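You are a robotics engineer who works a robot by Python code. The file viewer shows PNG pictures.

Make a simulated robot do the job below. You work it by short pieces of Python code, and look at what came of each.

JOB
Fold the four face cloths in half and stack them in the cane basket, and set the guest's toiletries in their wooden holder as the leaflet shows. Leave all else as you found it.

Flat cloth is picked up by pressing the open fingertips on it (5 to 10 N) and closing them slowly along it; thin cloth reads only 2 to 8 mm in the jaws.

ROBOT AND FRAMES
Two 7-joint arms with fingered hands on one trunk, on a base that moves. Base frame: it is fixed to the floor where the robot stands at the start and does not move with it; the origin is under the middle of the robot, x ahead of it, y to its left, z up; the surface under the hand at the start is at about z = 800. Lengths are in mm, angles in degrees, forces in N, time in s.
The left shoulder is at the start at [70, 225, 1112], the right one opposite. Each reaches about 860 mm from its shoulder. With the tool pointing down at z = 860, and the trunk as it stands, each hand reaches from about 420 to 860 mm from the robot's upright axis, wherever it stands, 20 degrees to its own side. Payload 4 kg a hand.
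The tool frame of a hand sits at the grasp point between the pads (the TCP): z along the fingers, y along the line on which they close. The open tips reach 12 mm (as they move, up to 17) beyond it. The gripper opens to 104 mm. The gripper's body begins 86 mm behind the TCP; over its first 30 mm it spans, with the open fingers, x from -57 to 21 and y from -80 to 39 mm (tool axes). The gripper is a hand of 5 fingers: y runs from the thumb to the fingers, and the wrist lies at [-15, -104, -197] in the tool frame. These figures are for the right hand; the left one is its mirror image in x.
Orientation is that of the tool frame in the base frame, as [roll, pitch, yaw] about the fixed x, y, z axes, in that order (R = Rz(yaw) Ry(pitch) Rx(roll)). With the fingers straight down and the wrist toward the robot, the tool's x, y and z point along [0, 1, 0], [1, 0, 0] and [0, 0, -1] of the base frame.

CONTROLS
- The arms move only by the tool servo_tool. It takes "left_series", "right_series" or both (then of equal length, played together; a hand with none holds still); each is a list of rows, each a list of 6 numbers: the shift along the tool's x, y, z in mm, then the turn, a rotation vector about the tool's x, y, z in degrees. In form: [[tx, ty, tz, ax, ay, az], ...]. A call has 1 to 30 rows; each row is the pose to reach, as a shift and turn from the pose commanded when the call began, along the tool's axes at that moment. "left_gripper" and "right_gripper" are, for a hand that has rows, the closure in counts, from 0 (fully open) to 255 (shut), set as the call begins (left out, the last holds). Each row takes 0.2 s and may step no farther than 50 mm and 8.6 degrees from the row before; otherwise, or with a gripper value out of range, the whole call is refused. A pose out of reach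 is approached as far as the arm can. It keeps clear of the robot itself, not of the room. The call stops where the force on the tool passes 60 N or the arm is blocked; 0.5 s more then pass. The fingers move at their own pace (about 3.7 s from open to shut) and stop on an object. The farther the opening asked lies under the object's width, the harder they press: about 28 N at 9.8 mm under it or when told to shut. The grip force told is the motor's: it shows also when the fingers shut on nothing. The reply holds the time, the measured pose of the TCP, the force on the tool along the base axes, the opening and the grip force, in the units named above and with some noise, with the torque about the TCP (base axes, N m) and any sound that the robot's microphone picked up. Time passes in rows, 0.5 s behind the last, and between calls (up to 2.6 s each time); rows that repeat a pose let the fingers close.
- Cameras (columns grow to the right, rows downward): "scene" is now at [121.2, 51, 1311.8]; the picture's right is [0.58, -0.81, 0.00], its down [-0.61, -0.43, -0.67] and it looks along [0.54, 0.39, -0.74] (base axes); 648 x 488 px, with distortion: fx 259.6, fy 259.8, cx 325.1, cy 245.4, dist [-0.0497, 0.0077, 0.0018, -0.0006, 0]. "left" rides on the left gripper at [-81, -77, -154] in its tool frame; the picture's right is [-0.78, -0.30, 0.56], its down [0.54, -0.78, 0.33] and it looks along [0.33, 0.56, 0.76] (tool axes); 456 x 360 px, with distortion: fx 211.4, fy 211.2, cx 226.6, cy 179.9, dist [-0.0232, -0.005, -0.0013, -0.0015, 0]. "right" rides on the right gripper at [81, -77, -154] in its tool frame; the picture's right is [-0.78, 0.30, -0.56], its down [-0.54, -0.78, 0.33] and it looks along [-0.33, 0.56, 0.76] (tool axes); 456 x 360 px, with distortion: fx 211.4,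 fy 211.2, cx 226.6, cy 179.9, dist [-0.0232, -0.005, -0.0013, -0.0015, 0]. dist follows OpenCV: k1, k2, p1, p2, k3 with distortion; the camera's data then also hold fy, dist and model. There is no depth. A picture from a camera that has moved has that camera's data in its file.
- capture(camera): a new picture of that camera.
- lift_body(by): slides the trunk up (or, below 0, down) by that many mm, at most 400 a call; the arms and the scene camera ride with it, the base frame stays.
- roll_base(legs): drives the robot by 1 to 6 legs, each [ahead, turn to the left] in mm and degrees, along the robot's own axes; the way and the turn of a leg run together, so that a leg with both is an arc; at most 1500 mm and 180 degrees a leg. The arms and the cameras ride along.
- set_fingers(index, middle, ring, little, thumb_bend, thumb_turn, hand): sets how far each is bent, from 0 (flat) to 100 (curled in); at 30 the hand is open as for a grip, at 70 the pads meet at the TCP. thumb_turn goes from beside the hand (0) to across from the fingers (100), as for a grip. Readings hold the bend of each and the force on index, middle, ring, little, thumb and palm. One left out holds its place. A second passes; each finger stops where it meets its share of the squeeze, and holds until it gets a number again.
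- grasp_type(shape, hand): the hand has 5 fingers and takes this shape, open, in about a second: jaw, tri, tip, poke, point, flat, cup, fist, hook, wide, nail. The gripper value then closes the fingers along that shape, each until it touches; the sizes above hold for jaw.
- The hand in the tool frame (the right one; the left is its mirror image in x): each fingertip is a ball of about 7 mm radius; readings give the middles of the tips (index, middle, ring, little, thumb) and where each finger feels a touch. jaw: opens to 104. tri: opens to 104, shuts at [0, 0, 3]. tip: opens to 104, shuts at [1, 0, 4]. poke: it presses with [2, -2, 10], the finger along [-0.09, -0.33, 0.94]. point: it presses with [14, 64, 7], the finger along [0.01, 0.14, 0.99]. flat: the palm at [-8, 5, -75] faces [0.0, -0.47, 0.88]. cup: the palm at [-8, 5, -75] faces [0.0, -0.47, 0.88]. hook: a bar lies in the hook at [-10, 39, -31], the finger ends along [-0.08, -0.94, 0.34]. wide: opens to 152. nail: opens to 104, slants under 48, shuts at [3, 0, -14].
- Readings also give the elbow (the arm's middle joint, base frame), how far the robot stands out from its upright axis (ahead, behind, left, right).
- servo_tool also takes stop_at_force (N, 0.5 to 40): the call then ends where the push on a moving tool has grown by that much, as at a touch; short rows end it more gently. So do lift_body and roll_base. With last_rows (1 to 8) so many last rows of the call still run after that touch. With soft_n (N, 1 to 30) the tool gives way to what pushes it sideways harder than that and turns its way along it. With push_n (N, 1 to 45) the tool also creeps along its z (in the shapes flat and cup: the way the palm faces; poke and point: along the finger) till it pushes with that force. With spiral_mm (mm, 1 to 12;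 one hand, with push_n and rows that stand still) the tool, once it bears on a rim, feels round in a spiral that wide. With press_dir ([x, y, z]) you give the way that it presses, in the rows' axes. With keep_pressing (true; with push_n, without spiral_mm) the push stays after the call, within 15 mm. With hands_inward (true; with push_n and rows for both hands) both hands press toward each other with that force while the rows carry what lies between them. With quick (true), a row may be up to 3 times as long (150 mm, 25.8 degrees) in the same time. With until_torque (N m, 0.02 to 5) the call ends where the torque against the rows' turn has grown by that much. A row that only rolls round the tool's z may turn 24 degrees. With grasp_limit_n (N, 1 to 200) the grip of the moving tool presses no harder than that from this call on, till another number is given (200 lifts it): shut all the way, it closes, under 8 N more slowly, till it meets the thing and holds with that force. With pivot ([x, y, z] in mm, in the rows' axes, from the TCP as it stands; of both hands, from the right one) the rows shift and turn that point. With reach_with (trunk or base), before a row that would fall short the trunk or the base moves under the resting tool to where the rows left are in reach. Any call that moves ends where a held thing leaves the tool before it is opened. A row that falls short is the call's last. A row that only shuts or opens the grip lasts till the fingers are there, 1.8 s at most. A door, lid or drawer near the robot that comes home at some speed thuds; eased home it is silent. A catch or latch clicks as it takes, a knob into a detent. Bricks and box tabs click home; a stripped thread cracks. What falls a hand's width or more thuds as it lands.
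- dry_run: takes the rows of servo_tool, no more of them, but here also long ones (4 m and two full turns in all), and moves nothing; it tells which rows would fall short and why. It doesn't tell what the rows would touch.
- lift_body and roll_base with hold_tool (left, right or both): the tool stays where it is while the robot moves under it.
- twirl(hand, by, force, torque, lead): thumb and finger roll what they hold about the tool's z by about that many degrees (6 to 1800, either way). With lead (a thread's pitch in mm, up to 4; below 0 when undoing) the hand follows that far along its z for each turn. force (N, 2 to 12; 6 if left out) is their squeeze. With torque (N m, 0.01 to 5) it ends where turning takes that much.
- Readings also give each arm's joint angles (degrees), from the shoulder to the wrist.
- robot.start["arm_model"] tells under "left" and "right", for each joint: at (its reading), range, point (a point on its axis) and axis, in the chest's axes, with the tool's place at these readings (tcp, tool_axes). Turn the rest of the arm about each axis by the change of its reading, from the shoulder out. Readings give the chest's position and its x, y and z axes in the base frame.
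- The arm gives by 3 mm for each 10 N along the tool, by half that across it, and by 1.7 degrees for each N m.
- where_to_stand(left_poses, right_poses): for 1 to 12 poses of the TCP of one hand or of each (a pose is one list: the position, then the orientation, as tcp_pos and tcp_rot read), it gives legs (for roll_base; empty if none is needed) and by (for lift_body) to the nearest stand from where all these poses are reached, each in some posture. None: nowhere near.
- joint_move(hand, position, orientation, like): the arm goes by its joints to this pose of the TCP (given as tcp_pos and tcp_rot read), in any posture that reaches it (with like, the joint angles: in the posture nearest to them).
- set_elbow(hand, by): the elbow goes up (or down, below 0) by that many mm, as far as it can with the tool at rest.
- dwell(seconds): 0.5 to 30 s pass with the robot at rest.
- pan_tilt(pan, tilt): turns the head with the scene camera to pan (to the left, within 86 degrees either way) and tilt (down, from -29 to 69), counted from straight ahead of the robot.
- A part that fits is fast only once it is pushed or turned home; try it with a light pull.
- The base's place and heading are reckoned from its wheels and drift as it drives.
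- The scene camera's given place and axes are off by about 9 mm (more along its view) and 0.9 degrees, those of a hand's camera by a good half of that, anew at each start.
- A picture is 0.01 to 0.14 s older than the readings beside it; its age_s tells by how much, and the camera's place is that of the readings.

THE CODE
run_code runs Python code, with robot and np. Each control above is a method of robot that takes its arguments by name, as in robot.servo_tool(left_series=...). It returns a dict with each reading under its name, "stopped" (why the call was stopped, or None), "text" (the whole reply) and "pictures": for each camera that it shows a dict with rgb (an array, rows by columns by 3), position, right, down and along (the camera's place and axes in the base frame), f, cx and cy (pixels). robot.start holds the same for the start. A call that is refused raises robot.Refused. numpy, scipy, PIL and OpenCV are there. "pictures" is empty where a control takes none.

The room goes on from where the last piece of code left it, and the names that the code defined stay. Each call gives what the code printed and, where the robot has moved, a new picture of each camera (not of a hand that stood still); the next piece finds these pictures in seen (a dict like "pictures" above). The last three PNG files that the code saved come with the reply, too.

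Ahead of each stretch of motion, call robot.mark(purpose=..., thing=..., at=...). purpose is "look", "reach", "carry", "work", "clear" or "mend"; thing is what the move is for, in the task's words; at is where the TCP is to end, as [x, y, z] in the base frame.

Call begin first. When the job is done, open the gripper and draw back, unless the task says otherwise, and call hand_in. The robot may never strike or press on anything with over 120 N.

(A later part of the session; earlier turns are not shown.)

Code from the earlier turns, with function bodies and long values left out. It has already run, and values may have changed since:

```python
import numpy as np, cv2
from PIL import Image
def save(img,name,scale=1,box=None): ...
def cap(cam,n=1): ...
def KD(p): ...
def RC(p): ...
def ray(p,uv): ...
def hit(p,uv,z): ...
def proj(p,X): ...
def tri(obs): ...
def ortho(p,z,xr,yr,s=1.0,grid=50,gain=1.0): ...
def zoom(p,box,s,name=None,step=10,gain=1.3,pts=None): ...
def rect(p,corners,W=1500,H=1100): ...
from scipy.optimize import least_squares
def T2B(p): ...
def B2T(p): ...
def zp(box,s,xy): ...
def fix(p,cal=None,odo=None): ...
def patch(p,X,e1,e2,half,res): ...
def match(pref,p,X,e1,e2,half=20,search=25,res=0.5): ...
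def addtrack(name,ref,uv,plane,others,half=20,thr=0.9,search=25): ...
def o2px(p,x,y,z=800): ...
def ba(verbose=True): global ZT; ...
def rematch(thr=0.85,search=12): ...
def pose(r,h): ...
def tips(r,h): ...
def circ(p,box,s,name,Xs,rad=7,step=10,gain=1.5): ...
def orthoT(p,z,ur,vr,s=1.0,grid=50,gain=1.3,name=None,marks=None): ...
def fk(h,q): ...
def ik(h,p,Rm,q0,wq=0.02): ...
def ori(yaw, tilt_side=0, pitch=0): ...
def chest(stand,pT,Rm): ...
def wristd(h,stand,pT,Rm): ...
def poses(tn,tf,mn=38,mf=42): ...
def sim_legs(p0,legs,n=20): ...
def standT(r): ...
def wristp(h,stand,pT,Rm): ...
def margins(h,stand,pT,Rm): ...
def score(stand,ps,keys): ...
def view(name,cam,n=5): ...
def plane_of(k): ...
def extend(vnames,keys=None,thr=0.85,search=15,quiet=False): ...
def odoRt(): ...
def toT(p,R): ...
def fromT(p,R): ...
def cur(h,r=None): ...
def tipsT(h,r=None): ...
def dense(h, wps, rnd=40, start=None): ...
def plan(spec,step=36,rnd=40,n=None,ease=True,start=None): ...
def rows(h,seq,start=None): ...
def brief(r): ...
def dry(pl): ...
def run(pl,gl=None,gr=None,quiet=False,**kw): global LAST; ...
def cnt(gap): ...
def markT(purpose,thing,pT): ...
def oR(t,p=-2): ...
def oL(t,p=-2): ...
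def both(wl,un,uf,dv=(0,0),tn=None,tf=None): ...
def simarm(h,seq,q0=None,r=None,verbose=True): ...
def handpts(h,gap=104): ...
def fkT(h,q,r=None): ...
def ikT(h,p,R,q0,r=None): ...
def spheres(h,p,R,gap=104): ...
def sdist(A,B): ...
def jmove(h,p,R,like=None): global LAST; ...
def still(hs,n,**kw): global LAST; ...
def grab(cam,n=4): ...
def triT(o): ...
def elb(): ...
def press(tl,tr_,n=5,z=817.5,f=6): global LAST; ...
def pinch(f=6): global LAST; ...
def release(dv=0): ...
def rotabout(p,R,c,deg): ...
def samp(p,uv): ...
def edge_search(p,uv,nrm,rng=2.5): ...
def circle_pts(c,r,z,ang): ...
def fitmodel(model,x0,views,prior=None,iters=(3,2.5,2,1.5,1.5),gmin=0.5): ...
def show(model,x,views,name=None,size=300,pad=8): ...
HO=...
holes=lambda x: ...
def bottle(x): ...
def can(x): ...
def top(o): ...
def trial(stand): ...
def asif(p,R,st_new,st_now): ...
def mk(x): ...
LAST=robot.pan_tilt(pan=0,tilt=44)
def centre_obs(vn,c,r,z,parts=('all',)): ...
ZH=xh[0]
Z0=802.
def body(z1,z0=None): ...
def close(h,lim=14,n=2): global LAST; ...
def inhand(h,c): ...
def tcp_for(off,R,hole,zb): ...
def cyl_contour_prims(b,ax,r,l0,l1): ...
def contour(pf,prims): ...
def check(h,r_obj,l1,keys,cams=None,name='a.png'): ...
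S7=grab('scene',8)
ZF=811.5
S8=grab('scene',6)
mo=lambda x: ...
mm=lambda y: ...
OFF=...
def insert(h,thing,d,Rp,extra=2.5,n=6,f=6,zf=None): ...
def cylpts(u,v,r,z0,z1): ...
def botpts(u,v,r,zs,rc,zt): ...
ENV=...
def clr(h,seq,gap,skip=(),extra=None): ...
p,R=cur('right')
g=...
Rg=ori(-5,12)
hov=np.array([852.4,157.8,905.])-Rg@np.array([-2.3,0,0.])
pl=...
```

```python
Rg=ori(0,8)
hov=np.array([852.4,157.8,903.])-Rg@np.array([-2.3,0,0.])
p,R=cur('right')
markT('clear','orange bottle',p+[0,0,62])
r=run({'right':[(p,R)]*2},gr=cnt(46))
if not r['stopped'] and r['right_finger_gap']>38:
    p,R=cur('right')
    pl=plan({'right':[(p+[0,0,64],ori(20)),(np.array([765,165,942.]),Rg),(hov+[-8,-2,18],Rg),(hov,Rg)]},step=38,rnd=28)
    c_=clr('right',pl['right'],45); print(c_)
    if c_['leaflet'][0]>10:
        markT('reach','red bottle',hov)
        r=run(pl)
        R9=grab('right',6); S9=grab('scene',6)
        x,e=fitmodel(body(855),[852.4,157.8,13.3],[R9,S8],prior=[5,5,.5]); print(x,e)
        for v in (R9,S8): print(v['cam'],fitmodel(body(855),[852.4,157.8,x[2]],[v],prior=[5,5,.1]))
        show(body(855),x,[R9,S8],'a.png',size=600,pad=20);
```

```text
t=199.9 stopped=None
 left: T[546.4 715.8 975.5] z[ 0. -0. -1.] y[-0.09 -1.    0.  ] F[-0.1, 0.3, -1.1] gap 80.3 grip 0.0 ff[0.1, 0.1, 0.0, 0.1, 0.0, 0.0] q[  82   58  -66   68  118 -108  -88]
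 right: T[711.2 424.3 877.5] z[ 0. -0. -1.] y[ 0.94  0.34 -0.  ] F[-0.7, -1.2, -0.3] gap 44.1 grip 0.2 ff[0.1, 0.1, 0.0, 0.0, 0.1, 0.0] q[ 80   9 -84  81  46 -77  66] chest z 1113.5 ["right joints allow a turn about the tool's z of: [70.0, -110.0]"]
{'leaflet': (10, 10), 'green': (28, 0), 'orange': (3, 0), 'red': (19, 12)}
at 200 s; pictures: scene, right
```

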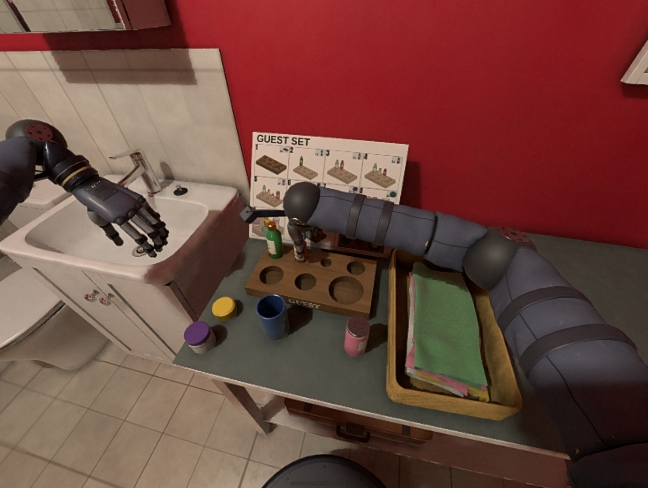

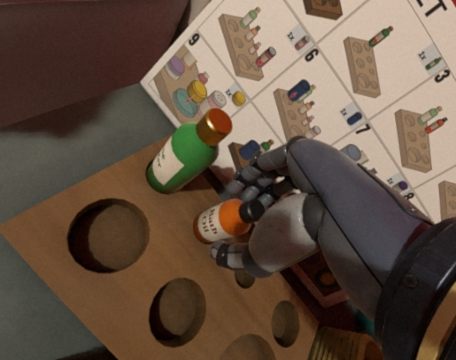

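```python
p,R=cur('right')
pl=plan({'right':[(p+[0,0,64],ori(20)),(np.array([762,152,942.]),Rg),(hov+[-8,-8,18],Rg),(hov,Rg)]},step=38,rnd=28)
c_=clr('right',pl['right'],45); print(c_)
if c_['leaflet'][0]>=12:
    markT('reach','red bottle',hov)
    r=run(pl)
    R9=grab('right',6); S9=grab('scene',6)
    x,e=fitmodel(body(855),[852.4,157.8,13.3],[R9,S8],prior=[5,5,.5]); print(x,e)
    for v in (R9,S8): print(v['cam'],fitmodel(body(855),[852.4,157.8,x[2]],[v],prior=[5,5,.1]))
    show(body(855),x,[R9,S8],'a.png',size=600,pad=20);
```

```text
{'leaflet': (19, 13), 'green': (28, 0), 'orange': (3, 0), 'red': (19, 13)}
t=203.1 stopped=None
 left: T[546.5 715.9 975.4] z[ 0. -0. -1.] y[-0.09 -1.    0.  ] F[-0.3, 0.3, -0.6] gap 80.3 grip 0.0 ff[0.0, 0.1, 0.1, 0.0, 0.0, 0.0] q[  82   58  -66   68  118 -108  -88]
 right: T[853.  159.6 900.4] z[ 0.    0.14 -0.99] y[1. 0. 0.] F[-1.3, -1.6, 2.7] gap 44.1 grip 0.0 ff[0.0, 0.1, 0.1, 0.1, 0.1, 0.0] q[ 78  40 -74  79  55 -67  56] chest z 1112.1 ["right joints allow a turn about the tool's z of: [90.0, -90.0]"]
[849.51529714 159.07053054  12.44036532] 0.21222191663322446
right (array([849.5837688 , 159.07891221,  12.38196074]), np.float64(0.10635596021994592))
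scene (array([847.71869517, 158.03815865,  13.90042719]), np.float64(0.1557743845533871))
at 203 s; pictures: scene, right, a.png
```

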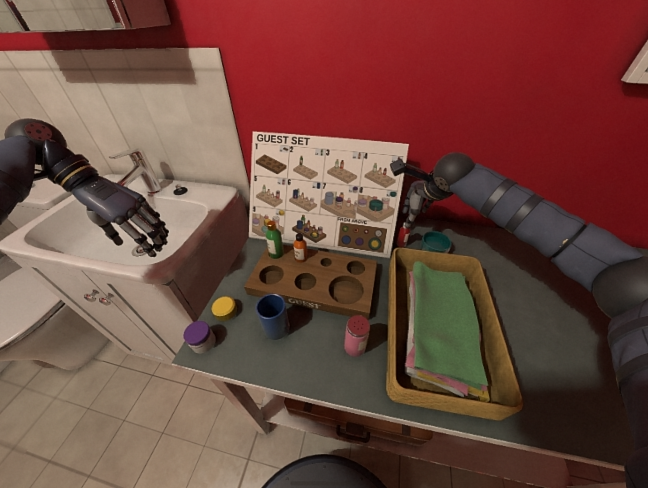

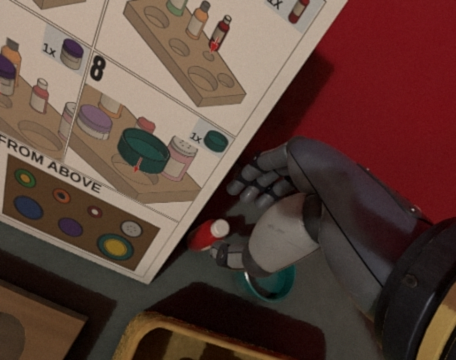

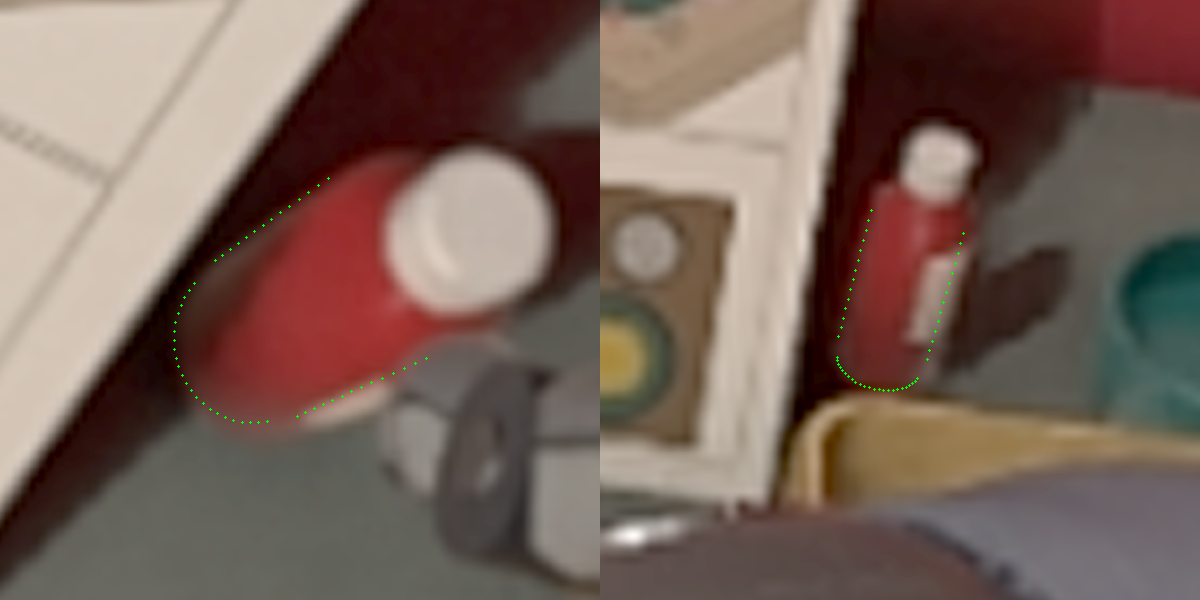

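```python
mc=lambda x:[('c',x[0],x[1],x[2],x[3],'far'),('c',x[0],x[1],x[2],x[3]-x[4],'near')]
x,e=fitmodel(mc,[850,157.5,7.5,879,12],[R9,S8,S7],prior=[5,5,2,5,4]); print(x,e)
mm=lambda y:mc(x)+[('c',x[0],x[1],13.3,Z0,'near'),('s',x[0],x[1],13.3,Z0+3,862)]
show(mm,None,[R9,S8,S9],'a.png',size=520,pad=10)
# leaflet edge
pf=fix(R9)
E=np.array([[835+(z-900)*0.55,187,z] for z in np.arange(805,1000,10)])
im=cv2.resize(R9['rgb'],None,fx=3,fy=3,interpolation=cv2.INTER_CUBIC)
for q in proj(pf,T2B(E)): cv2.circle(im,(int(q[0]*3+1),int(q[1]*3+1)),2,(0,255,0),-1)
Image.fromarray(im).save('b.png')
```

```text
[849.19377591 157.13325474   7.97156128 880.82902045  11.26149687] 0.07428164407963758
at 203 s; pictures: a.png, b.png
```

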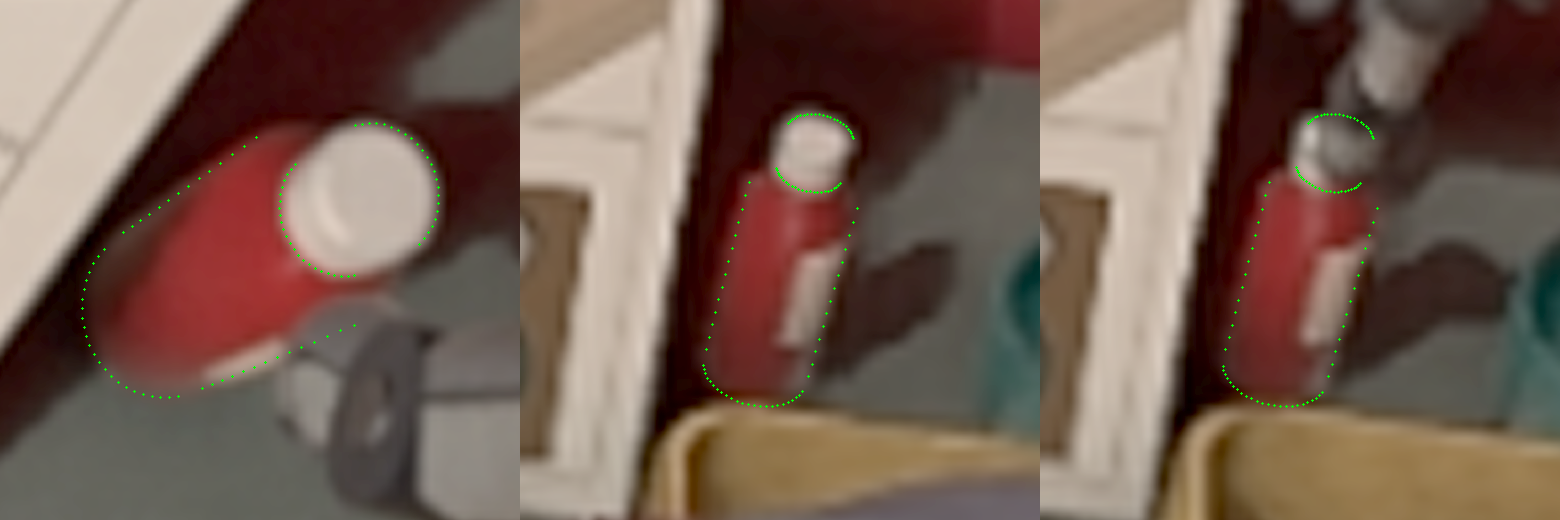

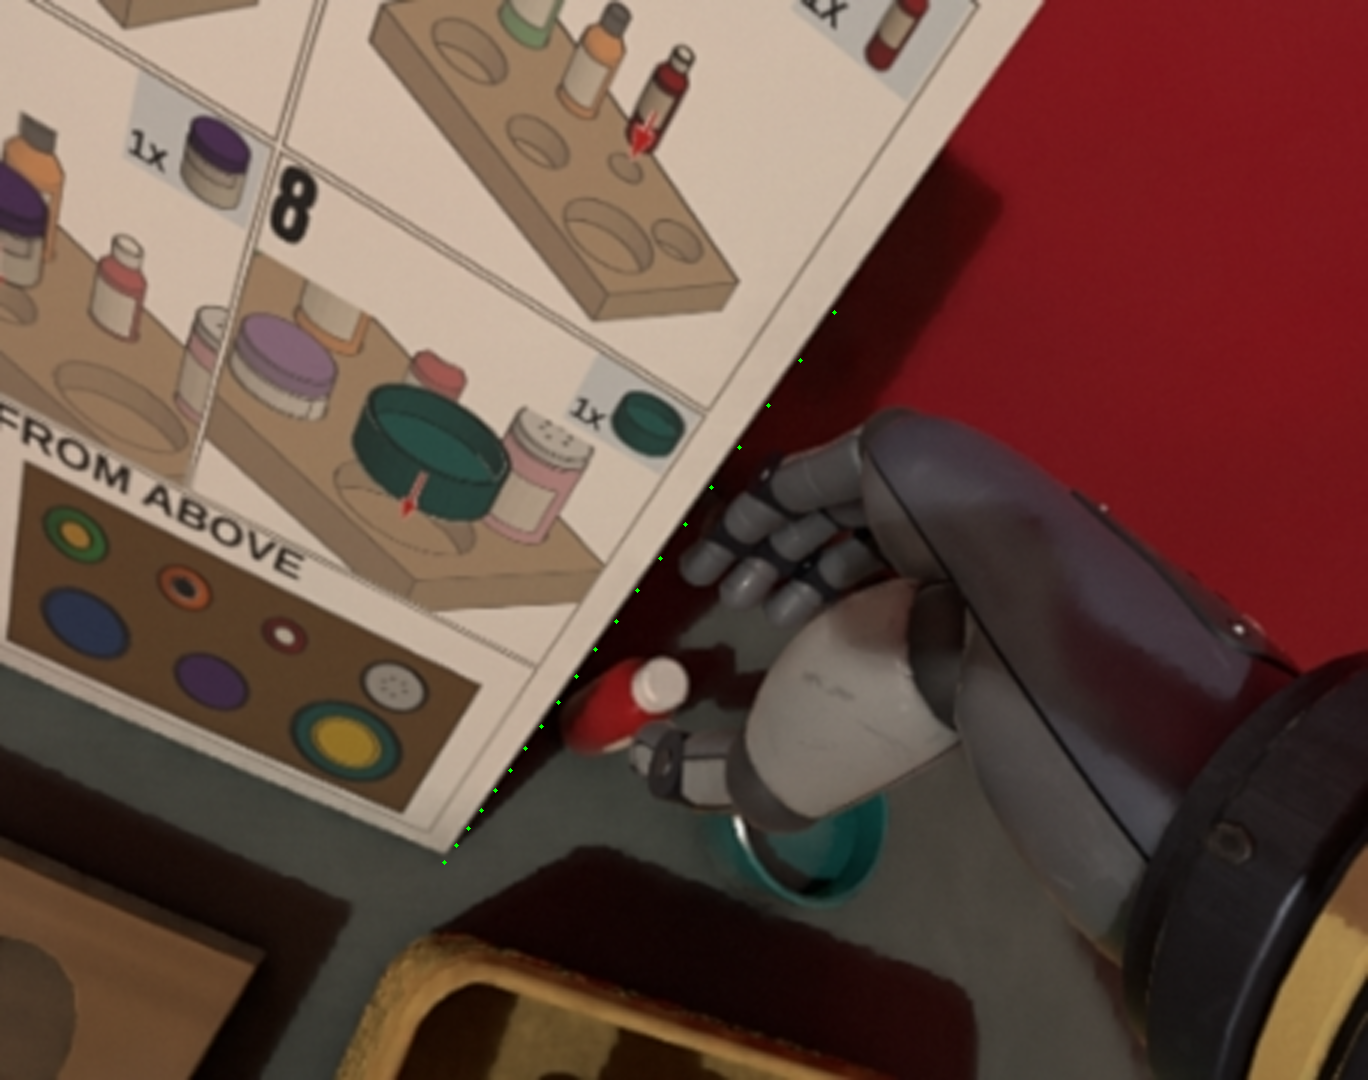

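```python
c=np.array([849.3,157.3])
g=np.r_[c,854.5]-Rg@np.array([-2.0,0,0.])
markT('reach','red bottle',g)
p,R=cur('right')
r=run(plan({'right':[(np.r_[g[:2],885.],Rg),(g,Rg)]},n=3,rnd=5))
if not r['stopped']:
    close('right',14)
    OFF,AX=inhand('right',c); print(OFF,AX,LAST['right_touch'])
```

```text
t=204.3 stopped=None
 left: T[546.3 715.6 975.7] z[ 0. -0. -1.] y[-0.09 -1.    0.  ] F[-0.2, 0.3, -0.5] gap 80.3 grip 0.0 ff[0.0, 0.0, 0.0, 0.1, 0.0, 0.1] q[  82   58  -66   68  118 -108  -88]
 right: T[849.  158.8 855.3] z[ 0.    0.14 -0.99] y[ 1. -0.  0.] F[-0.2, -1.2, 0.1] gap 44.1 grip 0.1 ff[0.0, 0.1, 0.0, 0.1, 0.0, 0.0] q[ 74  40 -75  79  51 -64  58] chest z 1112.1 ["right joints allow a turn about the tool's z of: [90.0, -90.0]"]
t=206.2 stopped=None
 left: T[546.4 715.8 975.5] z[ 0. -0. -1.] y[-0.09 -1.    0.  ] F[-0.2, 0.4, -0.5] gap 80.3 grip 0.0 ff[0.1, 0.0, 0.0, 0.1, 0.0, 0.0] q[  82   58  -66   68  118 -108  -88]
 right: T[849.3 159.1 855.5] z[ 0.    0.13 -0.99] y[ 1. -0.  0.] F[-0.3, -1.2, 0.8] gap 15.1 grip 12.2 ff[6.8, 2.9, 0.0, 0.1, 10.7, 0.1] q[ 74  40 -75  79  51 -64  58] chest z 1112.1 ["right joints allow a turn about the tool's z of: [90.0, -90.0]"]
[[7.4, 12.7, 5.1], [-11.9, 14.0, 3.6], [-28.1, 7.3, 0.6], [-42.8, 8.4, -12.9], [0.0, -19.8, 2.8]]
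[-8.94946334 -0.13501214 52.77662342] [ 0.13398619  0.00345918 -0.99097716] [[5.0, 9.9, 3.9], [-9.0, 10.6, 4.1], None, None, [-1.4, -15.4, 2.8]]
at 206 s; pictures: scene, right
```

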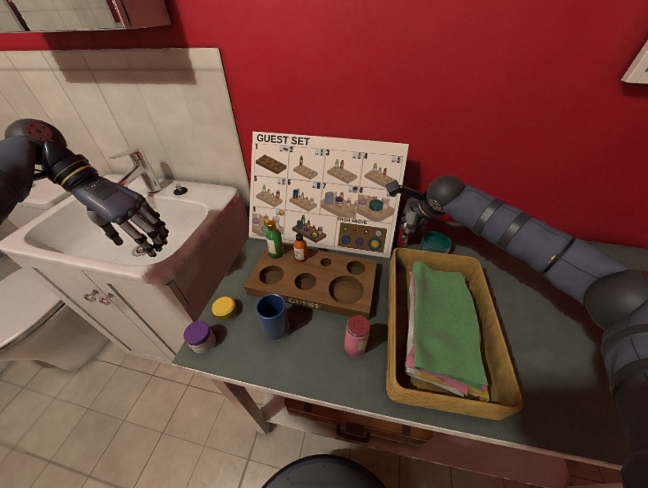

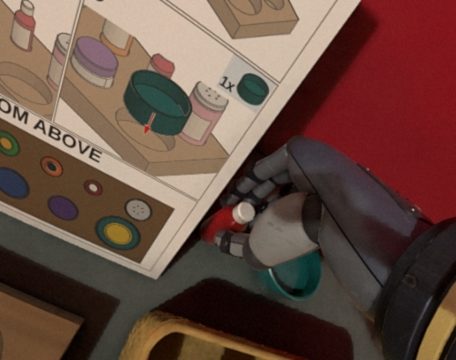

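```python
p,R=cur('right'); Rp=Rg
OFF=OFF+np.array([-0.3,-1.3,0])
t=tcp_for(OFF,Rp,HO['red'],ZH+10)
pl=plan({'right':[(p+[-4,-6,92],R),(np.array([755,156,950.]),R),(t+[0,-14,32],Rp),(t,Rp)]},step=34,rnd=28)
ex=np.array([np.r_[OFF+AX*l,14] for l in (12,26,40,54,66)])
c_=clr('right',pl['right'],26,skip=('red',),extra=ex); print(c_)
if min(v[0] for v in c_.values())>=10:
    markT('carry','red bottle',t)
    r=run(pl)
    bb,hs=check('right',13.5,42,['red','talc','cup','jar'])
    print('err',bb[:2]-HO['red'][:2]-hs)
```

```text
{'leaflet': (16, 0), 'basket': (18, 6), 'orange': (35, 13), 'dish': (33, 0)}
t=209.4 stopped=None
 left: T[546.5 715.9 975.4] z[ 0. -0. -1.] y[-0.09 -1.    0.  ] F[0.6, 0.0, 0.6] gap 80.3 grip 0.0 ff[0.0, 0.0, 0.0, 0.0, 0.1, 0.1] q[  82   58  -66   68  118 -108  -88]
 right: T[709.5 356.4 896.1] z[-0.01  0.14 -0.99] y[ 1.   -0.   -0.01] F[-0.1, -1.3, -0.1] gap 14.5 grip 13.8 ff[8.8, 4.2, 0.0, 0.0, 13.0, 0.0] q[ 79  19 -80  94  44 -86  87] chest z 1113.1 ["right joints allow a turn about the tool's z of: [110.0, -160.0]"]
object shift [-1.06 -0.68 13.46 -1.68 -1.19] 0.22 bottom [706.8 354.  842.6]
  right holder shift [-0.11 -0.61] 0.34 object [-1.17 -0.46] 0.2
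  scene holder shift [-0.18  0.17] 0.12 object [-13.5   -2.94] 0.23
err [-2.08284829 -0.29444436]
at 209 s; pictures: scene, right, a.png
```

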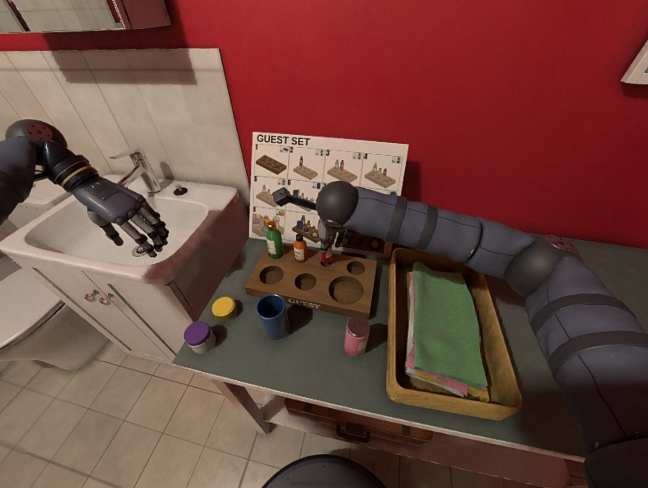

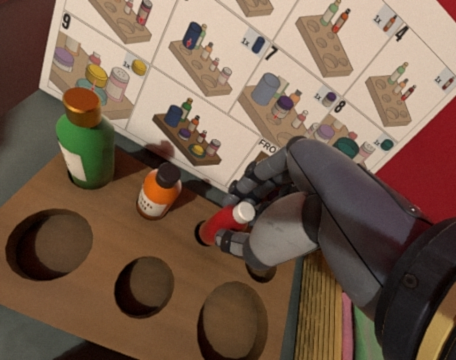

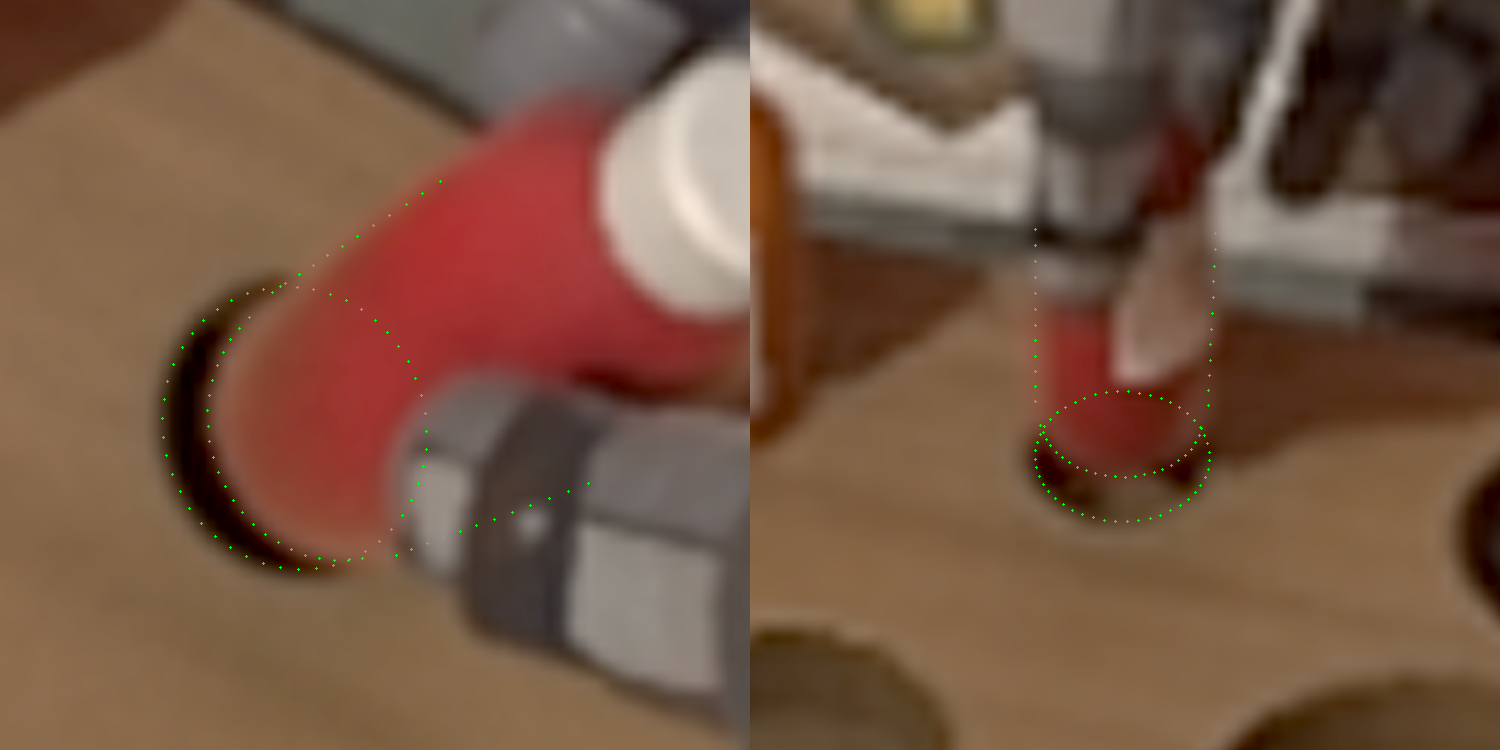

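```python
p,R=cur('right'); print((Rg@OFF-R@OFF).round(2))
b=insert('right','red bottle',(1.3,0.2),Rg)
```

```text
[ 0.28 -0.09 -0.01]
t=211.2 stopped=None
 left: T[545.7 715.7 976. ] z[ 0. -0. -1.] y[-0.09 -1.    0.  ] F[0.4, 1.3, 0.6] gap 80.3 grip 0.1 ff[0.0, 0.0, 0.1, 0.0, 0.0, 0.0] q[  82   58  -66   68  118 -108  -88]
 right: T[710.9 356.5 865.3] z[ 0.    0.14 -0.99] y[1.   0.01 0.01] F[-1.6, -0.6, 3.0] gap 14.5 grip 14.0 ff[9.1, 4.5, 0.0, 0.0, 14.0, 0.0] q[ 76  20 -82  94  40 -83  88] chest z 1113.3 ["right joints allow a turn about the tool's z of: [110.0, -160.0]"]
bottom [709.7 354.9 811.7]
at 211 s; pictures: scene, right
```

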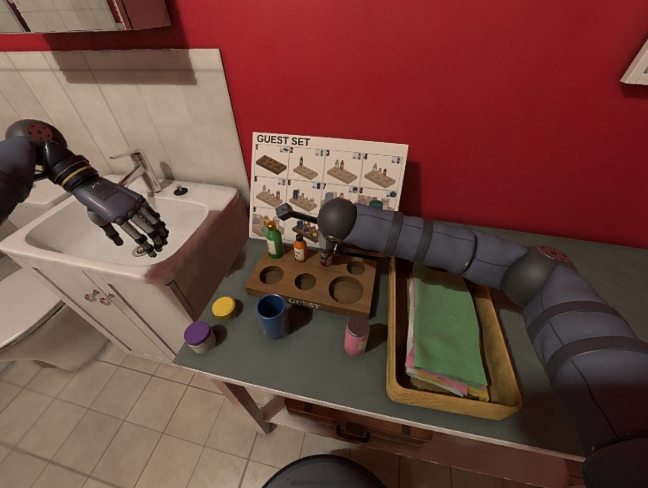

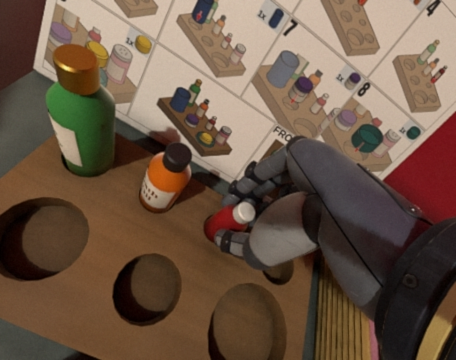

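```python
ENV['red']=botpts(*HO['red'][:2],13.5,875,8,891)
p,R=cur('right')
Rg=ori(50)
hov=np.array([514.9,252.3,922.])-Rg@np.array([-2.3,0,0.])
pl=plan({'right':[(p+[0,0,62],R),(hov+[35,18,22],ori(45)),(hov,Rg)]},step=38,rnd=24)
dry(pl); print(clr('right',pl['right'],62)); print(clr('right',[(hov+[0,0,-50],Rg)],62))
markT('clear','red bottle',p+[0,0,62])
r=run({'right':[(p,R)]*2},gr=cnt(42))
if not r['stopped'] and r['right_finger_gap']>33:
    markT('reach','talc tin',hov)
    r=run(pl,gr=cnt(63))
    R10=grab('right',6); S10=grab('scene',6)
    x,e=fitmodel(can,[514.9,252.3,22,22,889],[R10,S9],prior=[5,5,1,1,3]); print(x,e)
    show(can,x,[R10,S9],'a.png',size=600,pad=20);
```

```text
dry 11 every row is in reach
right fingertips at the last pose, as now bent (base frame): [[462.0, 354.0, 916.0], [478.0, 346.0, 917.0], [489.0, 331.0, 920.0], [503.0, 326.0, 934.0], [451.0, 322.0, 918.0]]
{'orange': (43, 0), 'red': (13, 0), 'talc': (23, 10)}
{'basket': (28, 0), 'talc': (6, 0)}
t=212.7 stopped=None
 left: T[546.4 715.8 975.6] z[ 0. -0. -1.] y[-0.09 -1.    0.  ] F[0.3, 1.2, 1.2] gap 80.3 grip 0.1 ff[0.0, 0.1, 0.0, 0.1, 0.0, 0.0] q[  82   58  -66   68  118 -108  -88]
 right: T[711.1 356.6 863. ] z[ 0.    0.14 -0.99] y[1.   0.01 0.  ] F[-1.2, -1.1, 0.5] gap 42.3 grip 0.0 ff[0.1, 0.0, 0.1, 0.1, 0.0, 0.0] q[ 76  20 -82  94  40 -83  88] chest z 1113.2 ["right joints allow a turn about the tool's z of: [110.0, -160.0]"]
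t=215.4 stopped=None
 left: T[546.3 715.8 975.5] z[ 0. -0. -1.] y[-0.09 -1.    0.  ] F[0.9, 0.3, -0.5] gap 80.3 grip 0.0 ff[0.1, 0.0, 0.0, 0.1, 0.0, 0.1] q[  82   58  -66   68  118 -107  -88]
 right: T[512.5 254.5 922.7] z[ 0. -0. -1.] y[0.64 0.77 0.  ] F[0.2, -0.4, 0.6] gap 63.2 grip 0.2 ff[0.0, 0.0, 0.1, 0.0, 0.0, 0.0] q[ 80  46 -78 140  58 -78  57] chest z 1114.0 ["right joints allow a turn about the tool's z of: [100.0, -230.0]"]
[514.1566012  252.68416431  22.0634921   22.76109449 887.8826703 ] 0.03806649286890019
at 216 s; pictures: scene, right, a.png
```

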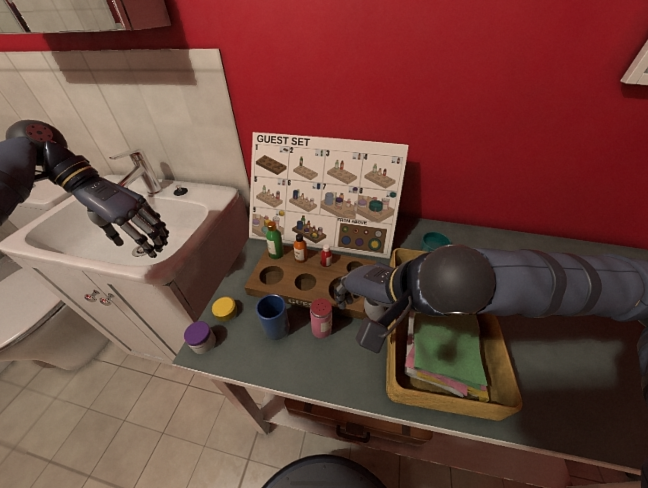

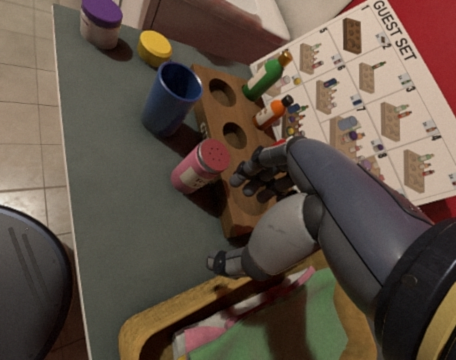

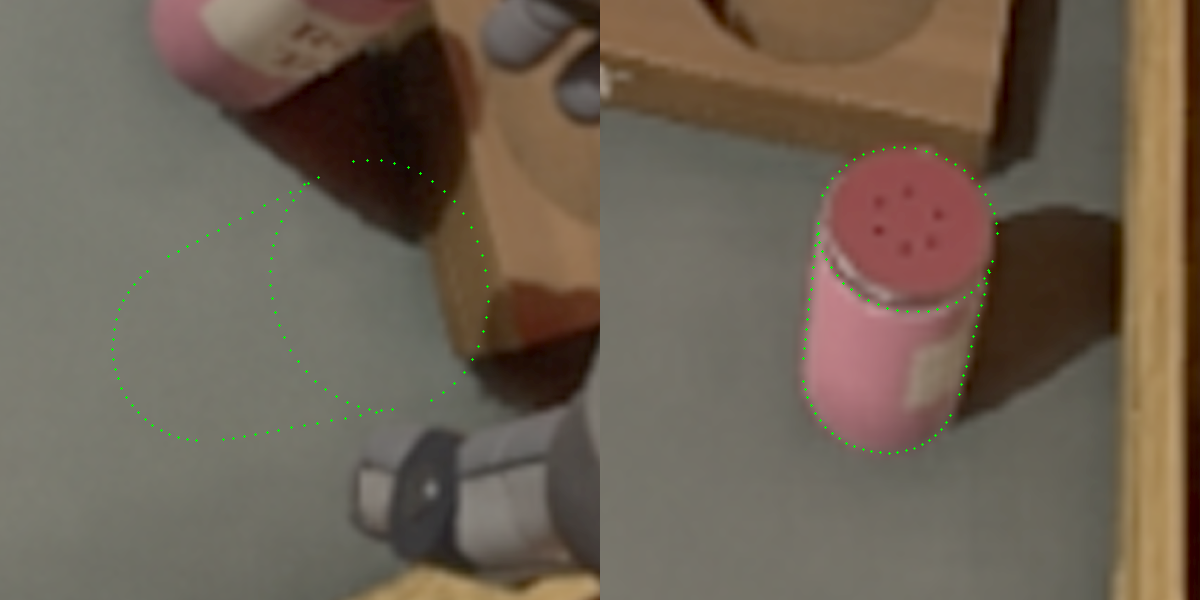

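```python
print(LAST['text'].split('head pan')[1])
R10=grab('right',6); S10=grab('scene',6)
Image.fromarray(np.vstack([cv2.resize(v['rgb'][200:380,170:420],None,fx=4,fy=4,interpolation=cv2.INTER_CUBIC) for v in (S9,S10)])).save('b.png')
pf=fix(S10)
def backT(v,px,z):
    pf=fix(v); f=lambda q:proj(pf,T2B(np.array([[q[0],q[1],z]])))[0]-px
    return least_squares(f,[520,320]).x
c0=backT(S10,np.array([321,306.]),888); c1=backT(R10,np.array([213,154.]),888); print(c0,c1)
x,e=fitmodel(can,[*(c0+c1)/2,22,22.5,888],[R10,S10],prior=[5,5,1,1,3]); print(x,e)
show(can,x,[R10,S10],'a.png',size=600,pad=20);
for k,x0 in (('cup',[520.7,428,28.3,30,890]),('jar',[455.9,570.8,25,25.5,846.5]),('soap',[534.6,557.7,25.5,25.5,826])):
    print(k,fitmodel(can,x0,[R10,S10],prior=[5,5,1,1,3]))
mh=lambda x:[('c',HO[k][0]+x[0],HO[k][1]+x[1],HO[k][2],ZH,'all') for k in ('cup','jar')]
print(fitmodel(mh,[0,0],[S10],prior=[5,5]))
```

```text
, tilt: [0.0, 44.0]
[542.51253232 329.51210433] [539.70823755 331.00309431]
[540.53178137 329.88131789  22.23467128  22.81363954 887.08681315] 0.2435425277610799
cup (array([521.15531962, 427.29492215,  27.77221644,  25.13511597, 891.44319887]), np.float64(0.27953825145559197))
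jar (array([455.99934014, 569.80144719,  24.76152649,  24.59495025, 848.66794367]), np.float64(0.20595981303900726))
soap (array([534.22440581, 556.16146111,  23.80258198,  26.2084251 , 828.35239236]), np.float64(0.2662115217726451))
(array([-0.11340556,  0.03247976]), np.float64(0.08426224977126716))
at 216 s; pictures: b.png, a.png
```

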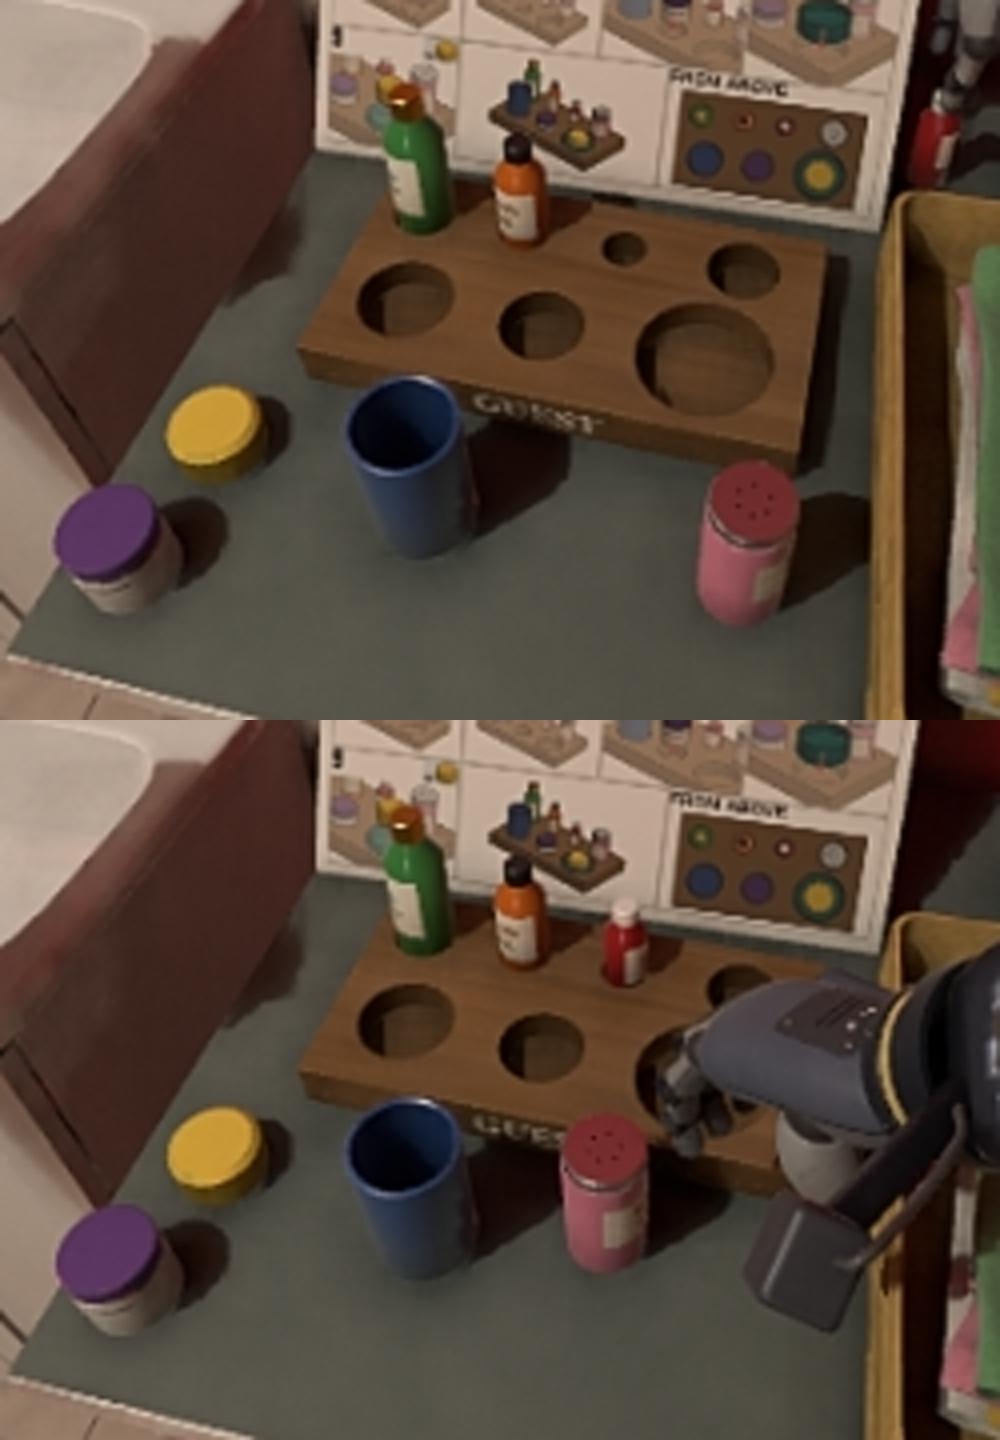

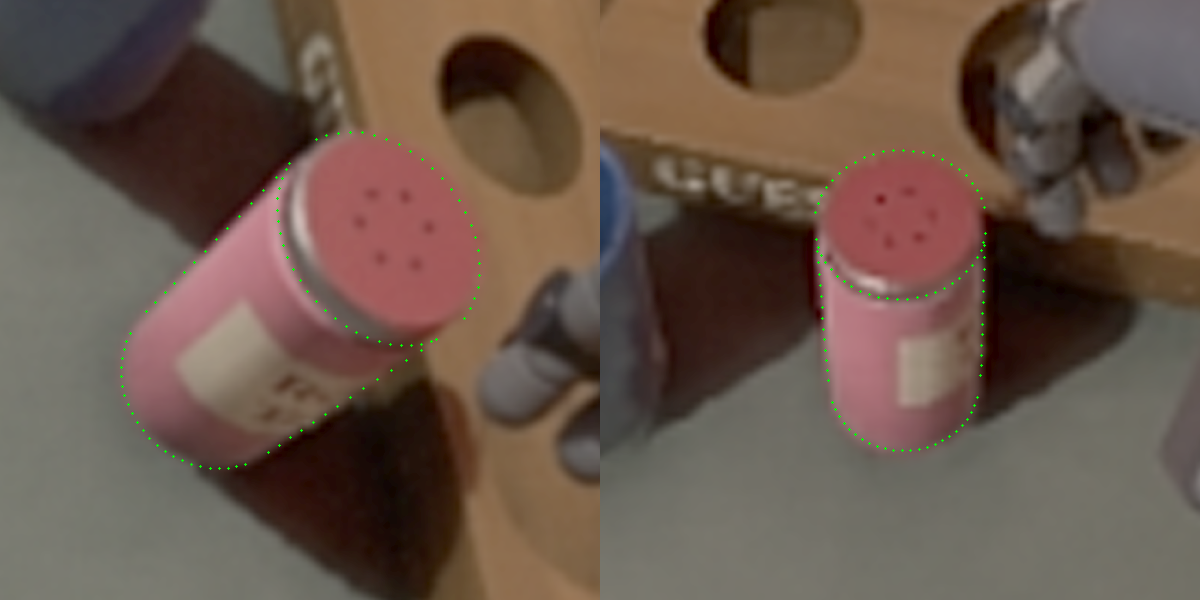

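```python
c=np.array([540.5,329.9]); ENV['talc']=cylpts(*c,22.3,Z0,889)
Rg=ori(50)
hov=np.r_[c,914.]-Rg@np.array([-2.3,0,0.])
p,R=cur('right')
pl=plan({'right':[(hov+[-5,-14,8],Rg),(hov,Rg)]},n=3,rnd=10)
print(clr('right',pl['right'],63),clr('right',[(hov+[0,0,-42],Rg)],63))
markT('reach','talc tin',hov)
r=run(pl)
R11=grab('right',6); S11=grab('scene',6)
x,e=fitmodel(can,[*c,22.2,22.8,887],[R11,R10],prior=[5,5,1,1,3]); print(x,e)
print(fitmodel(can,x,[R11],prior=[5,5,.1,.1,.3]))
show(can,x,[R11,S11],'a.png',size=600,pad=20);
```

```text
{'talc': (17, 2), 'cup': (38, 2)} {'talc': (6, 0), 'cup': (33, 0)}
t=216.8 stopped=None
 left: T[546.2 715.6 975.8] z[ 0. -0. -1.] y[-0.09 -1.    0.  ] F[0.0, 1.5, -0.8] gap 80.3 grip 0.0 ff[0.0, 0.1, 0.0, 0.0, 0.1, 0.0] q[  82   58  -66   68  118 -107  -88]
 right: T[539.1 331.  914. ] z[-0.01 -0.   -1.  ] y[ 0.65  0.76 -0.01] F[-0.8, -0.4, 0.0] gap 63.2 grip 0.0 ff[0.0, 0.1, 0.0, 0.0, 0.0, 0.0] q[ 80  31 -80 126  55 -78  57] chest z 1114.0 ["right joints allow a turn about the tool's z of: [140.0, -220.0]"]
[540.76801586 329.69111863  22.18402544  22.81053838 887.64332387] 0.1805109360904867
(array([540.85614819, 329.57994443,  22.23604613,  22.781559  , 887.71616959]), np.float64(0.14410125050945444))
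at 217 s; pictures: scene, right, a.png
```

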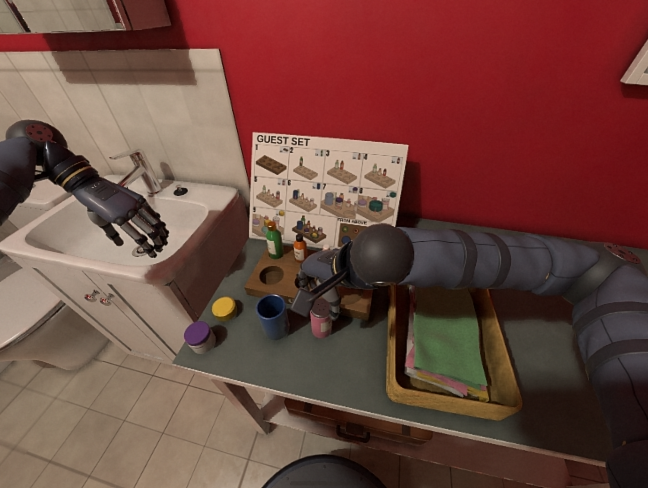

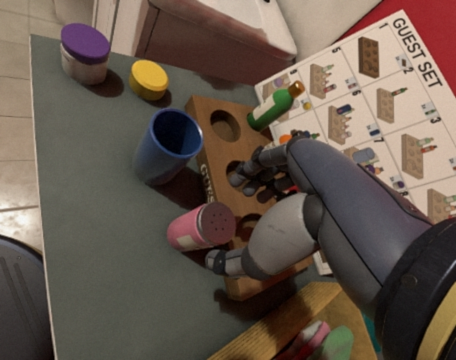

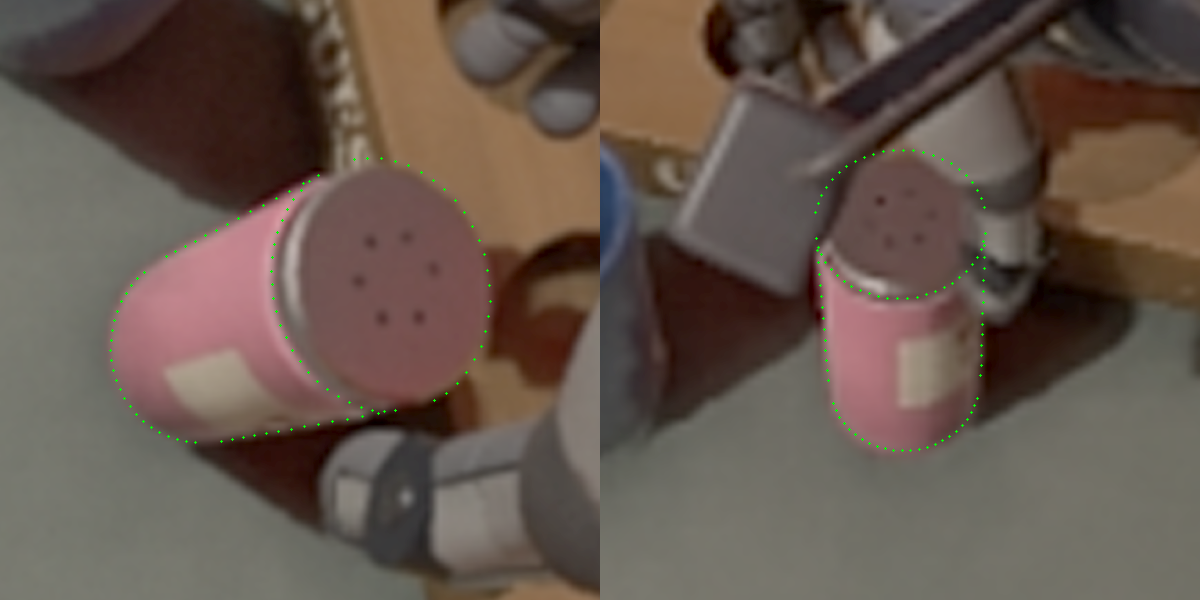

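```python
print(LAST['t'],cur('right')[0])
c=np.array([540.8,329.6])
g=np.r_[c,871.]-Rg@np.array([-2.3,0.3,0.])
markT('reach','talc tin',g)
r=run(plan({'right':[(g,Rg)]},n=3))
if not r['stopped']:
    close('right',14)
    OFF,AX=inhand('right',c); print(OFF,AX,LAST['right_touch'])
```

```text
216.8 [539.05331893 330.96417794 914.        ]
t=217.9 stopped=None
 left: T[546.4 715.8 975.5] z[ 0. -0. -1.] y[-0.09 -1.    0.  ] F[0.8, 1.1, -0.6] gap 80.3 grip 0.0 ff[0.1, 0.1, 0.1, 0.1, 0.1, 0.1] q[  82   58  -66   68  118 -108  -88]
 right: T[538.7 331.4 870.8] z[-0.  0. -1.] y[0.65 0.76 0.  ] F[-0.4, -1.6, -0.7] gap 63.2 grip 0.1 ff[0.1, 0.1, 0.1, 0.1, 0.1, 0.0] q[ 76  32 -85 126  48 -74  58] chest z 1113.5 ["right joints allow a turn about the tool's z of: [110.0, -220.0]"]
t=219.7 stopped=None
 left: T[546.3 715.7 975.6] z[ 0. -0. -1.] y[-0.09 -1.    0.  ] F[0.7, 1.1, -0.5] gap 80.3 grip 0.0 ff[0.0, 0.1, 0.1, 0.0, 0.1, 0.0] q[  82   58  -66   68  118 -108  -88]
 right: T[539.1 331.  870.7] z[-0.  0. -1.] y[0.65 0.76 0.  ] F[-0.4, -2.0, -0.1] gap 33.9 grip 13.9 ff[7.8, 5.2, 0.1, 0.1, 12.6, 0.1] q[ 76  32 -85 126  48 -74  58] chest z 1113.5 ["right joints allow a turn about the tool's z of: [110.0, -220.0]"]
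[[5.5, 24.6, 3.5], [-11.1, 24.7, 4.3], [-28.6, 18.6, 0.5], [-42.6, 20.3, -11.9], [-0.1, -27.6, 2.9]]
[-2.45444569 -0.15495492 68.69172848] [ 0.00349065  0.00349063 -0.99998782] [[5.2, 20.1, 3.9], [-10.2, 20.2, 4.4], None, None, [-1.2, -21.8, 2.2]]
at 220 s; pictures: scene, right
```

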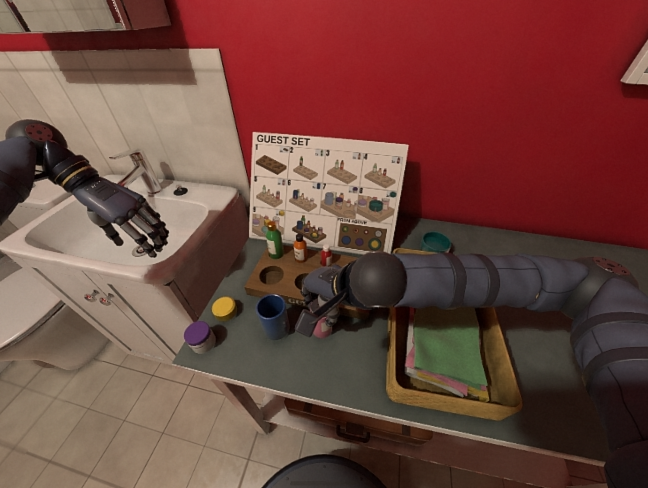

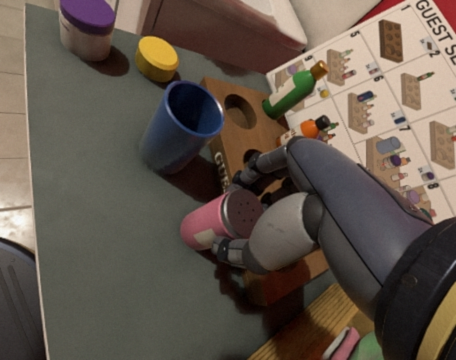

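```python
p,R=cur('right'); Rp=ori(0)
t=tcp_for(OFF,Rp,HO['talc'],ZH+10)+[1.2,0,0]
pl=plan({'right':[(p+[0,0,58],R),(t+[-12,2,22],Rp),(t,Rp)]},step=34,rnd=24)
ex=np.array([np.r_[OFF+AX*l,23] for l in (20,40,60)])
print(clr('right',pl['right'],44,skip=('talc',),extra=ex))
markT('carry','talc tin',t)
r=run(pl)
bb,hs=check('right',22.2,50,['talc','dish','cup','jar'])
print('err',bb[:2]-HO['talc'][:2]-hs); p,R=cur('right'); print((Rp@OFF-R@OFF).round(2))
```

```text
{'red': (41, 9), 'cup': (37, 0)}
t=222.4 stopped=None
 left: T[546.5 715.8 975.5] z[ 0. -0. -1.] y[-0.09 -1.    0.  ] F[0.8, 1.4, -0.1] gap 80.3 grip 0.1 ff[0.0, 0.1, 0.0, 0.0, 0.0, 0.1] q[  82   58  -66   68  118 -108  -88]
 right: T[708.2 279.7 910.1] z[-0. -0. -1.] y[ 1.  0. -0.] F[-1.2, 0.5, -0.2] gap 33.9 grip 14.6 ff[7.9, 5.6, 0.1, 0.1, 13.0, 0.0] q[ 82  28 -80 102  47 -92  82] chest z 1112.9 ["right joints allow a turn about the tool's z of: [120.0, -180.0]"]
object shift [-1.38 -0.57 22.39 -0.27  0.07] 0.22 bottom [706.5 276.5 841.4]
  right holder shift [-0.1  -0.37] 0.19 object [-1.75  0.08] 0.17
  scene holder shift [-0.28  0.1 ] 0.1 object [-2.59 -1.06] 0.15
err [0.29075206 0.22898912]
[ 0.11  0.12 -0.  ]
at 222 s; pictures: scene, right, a.png
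```

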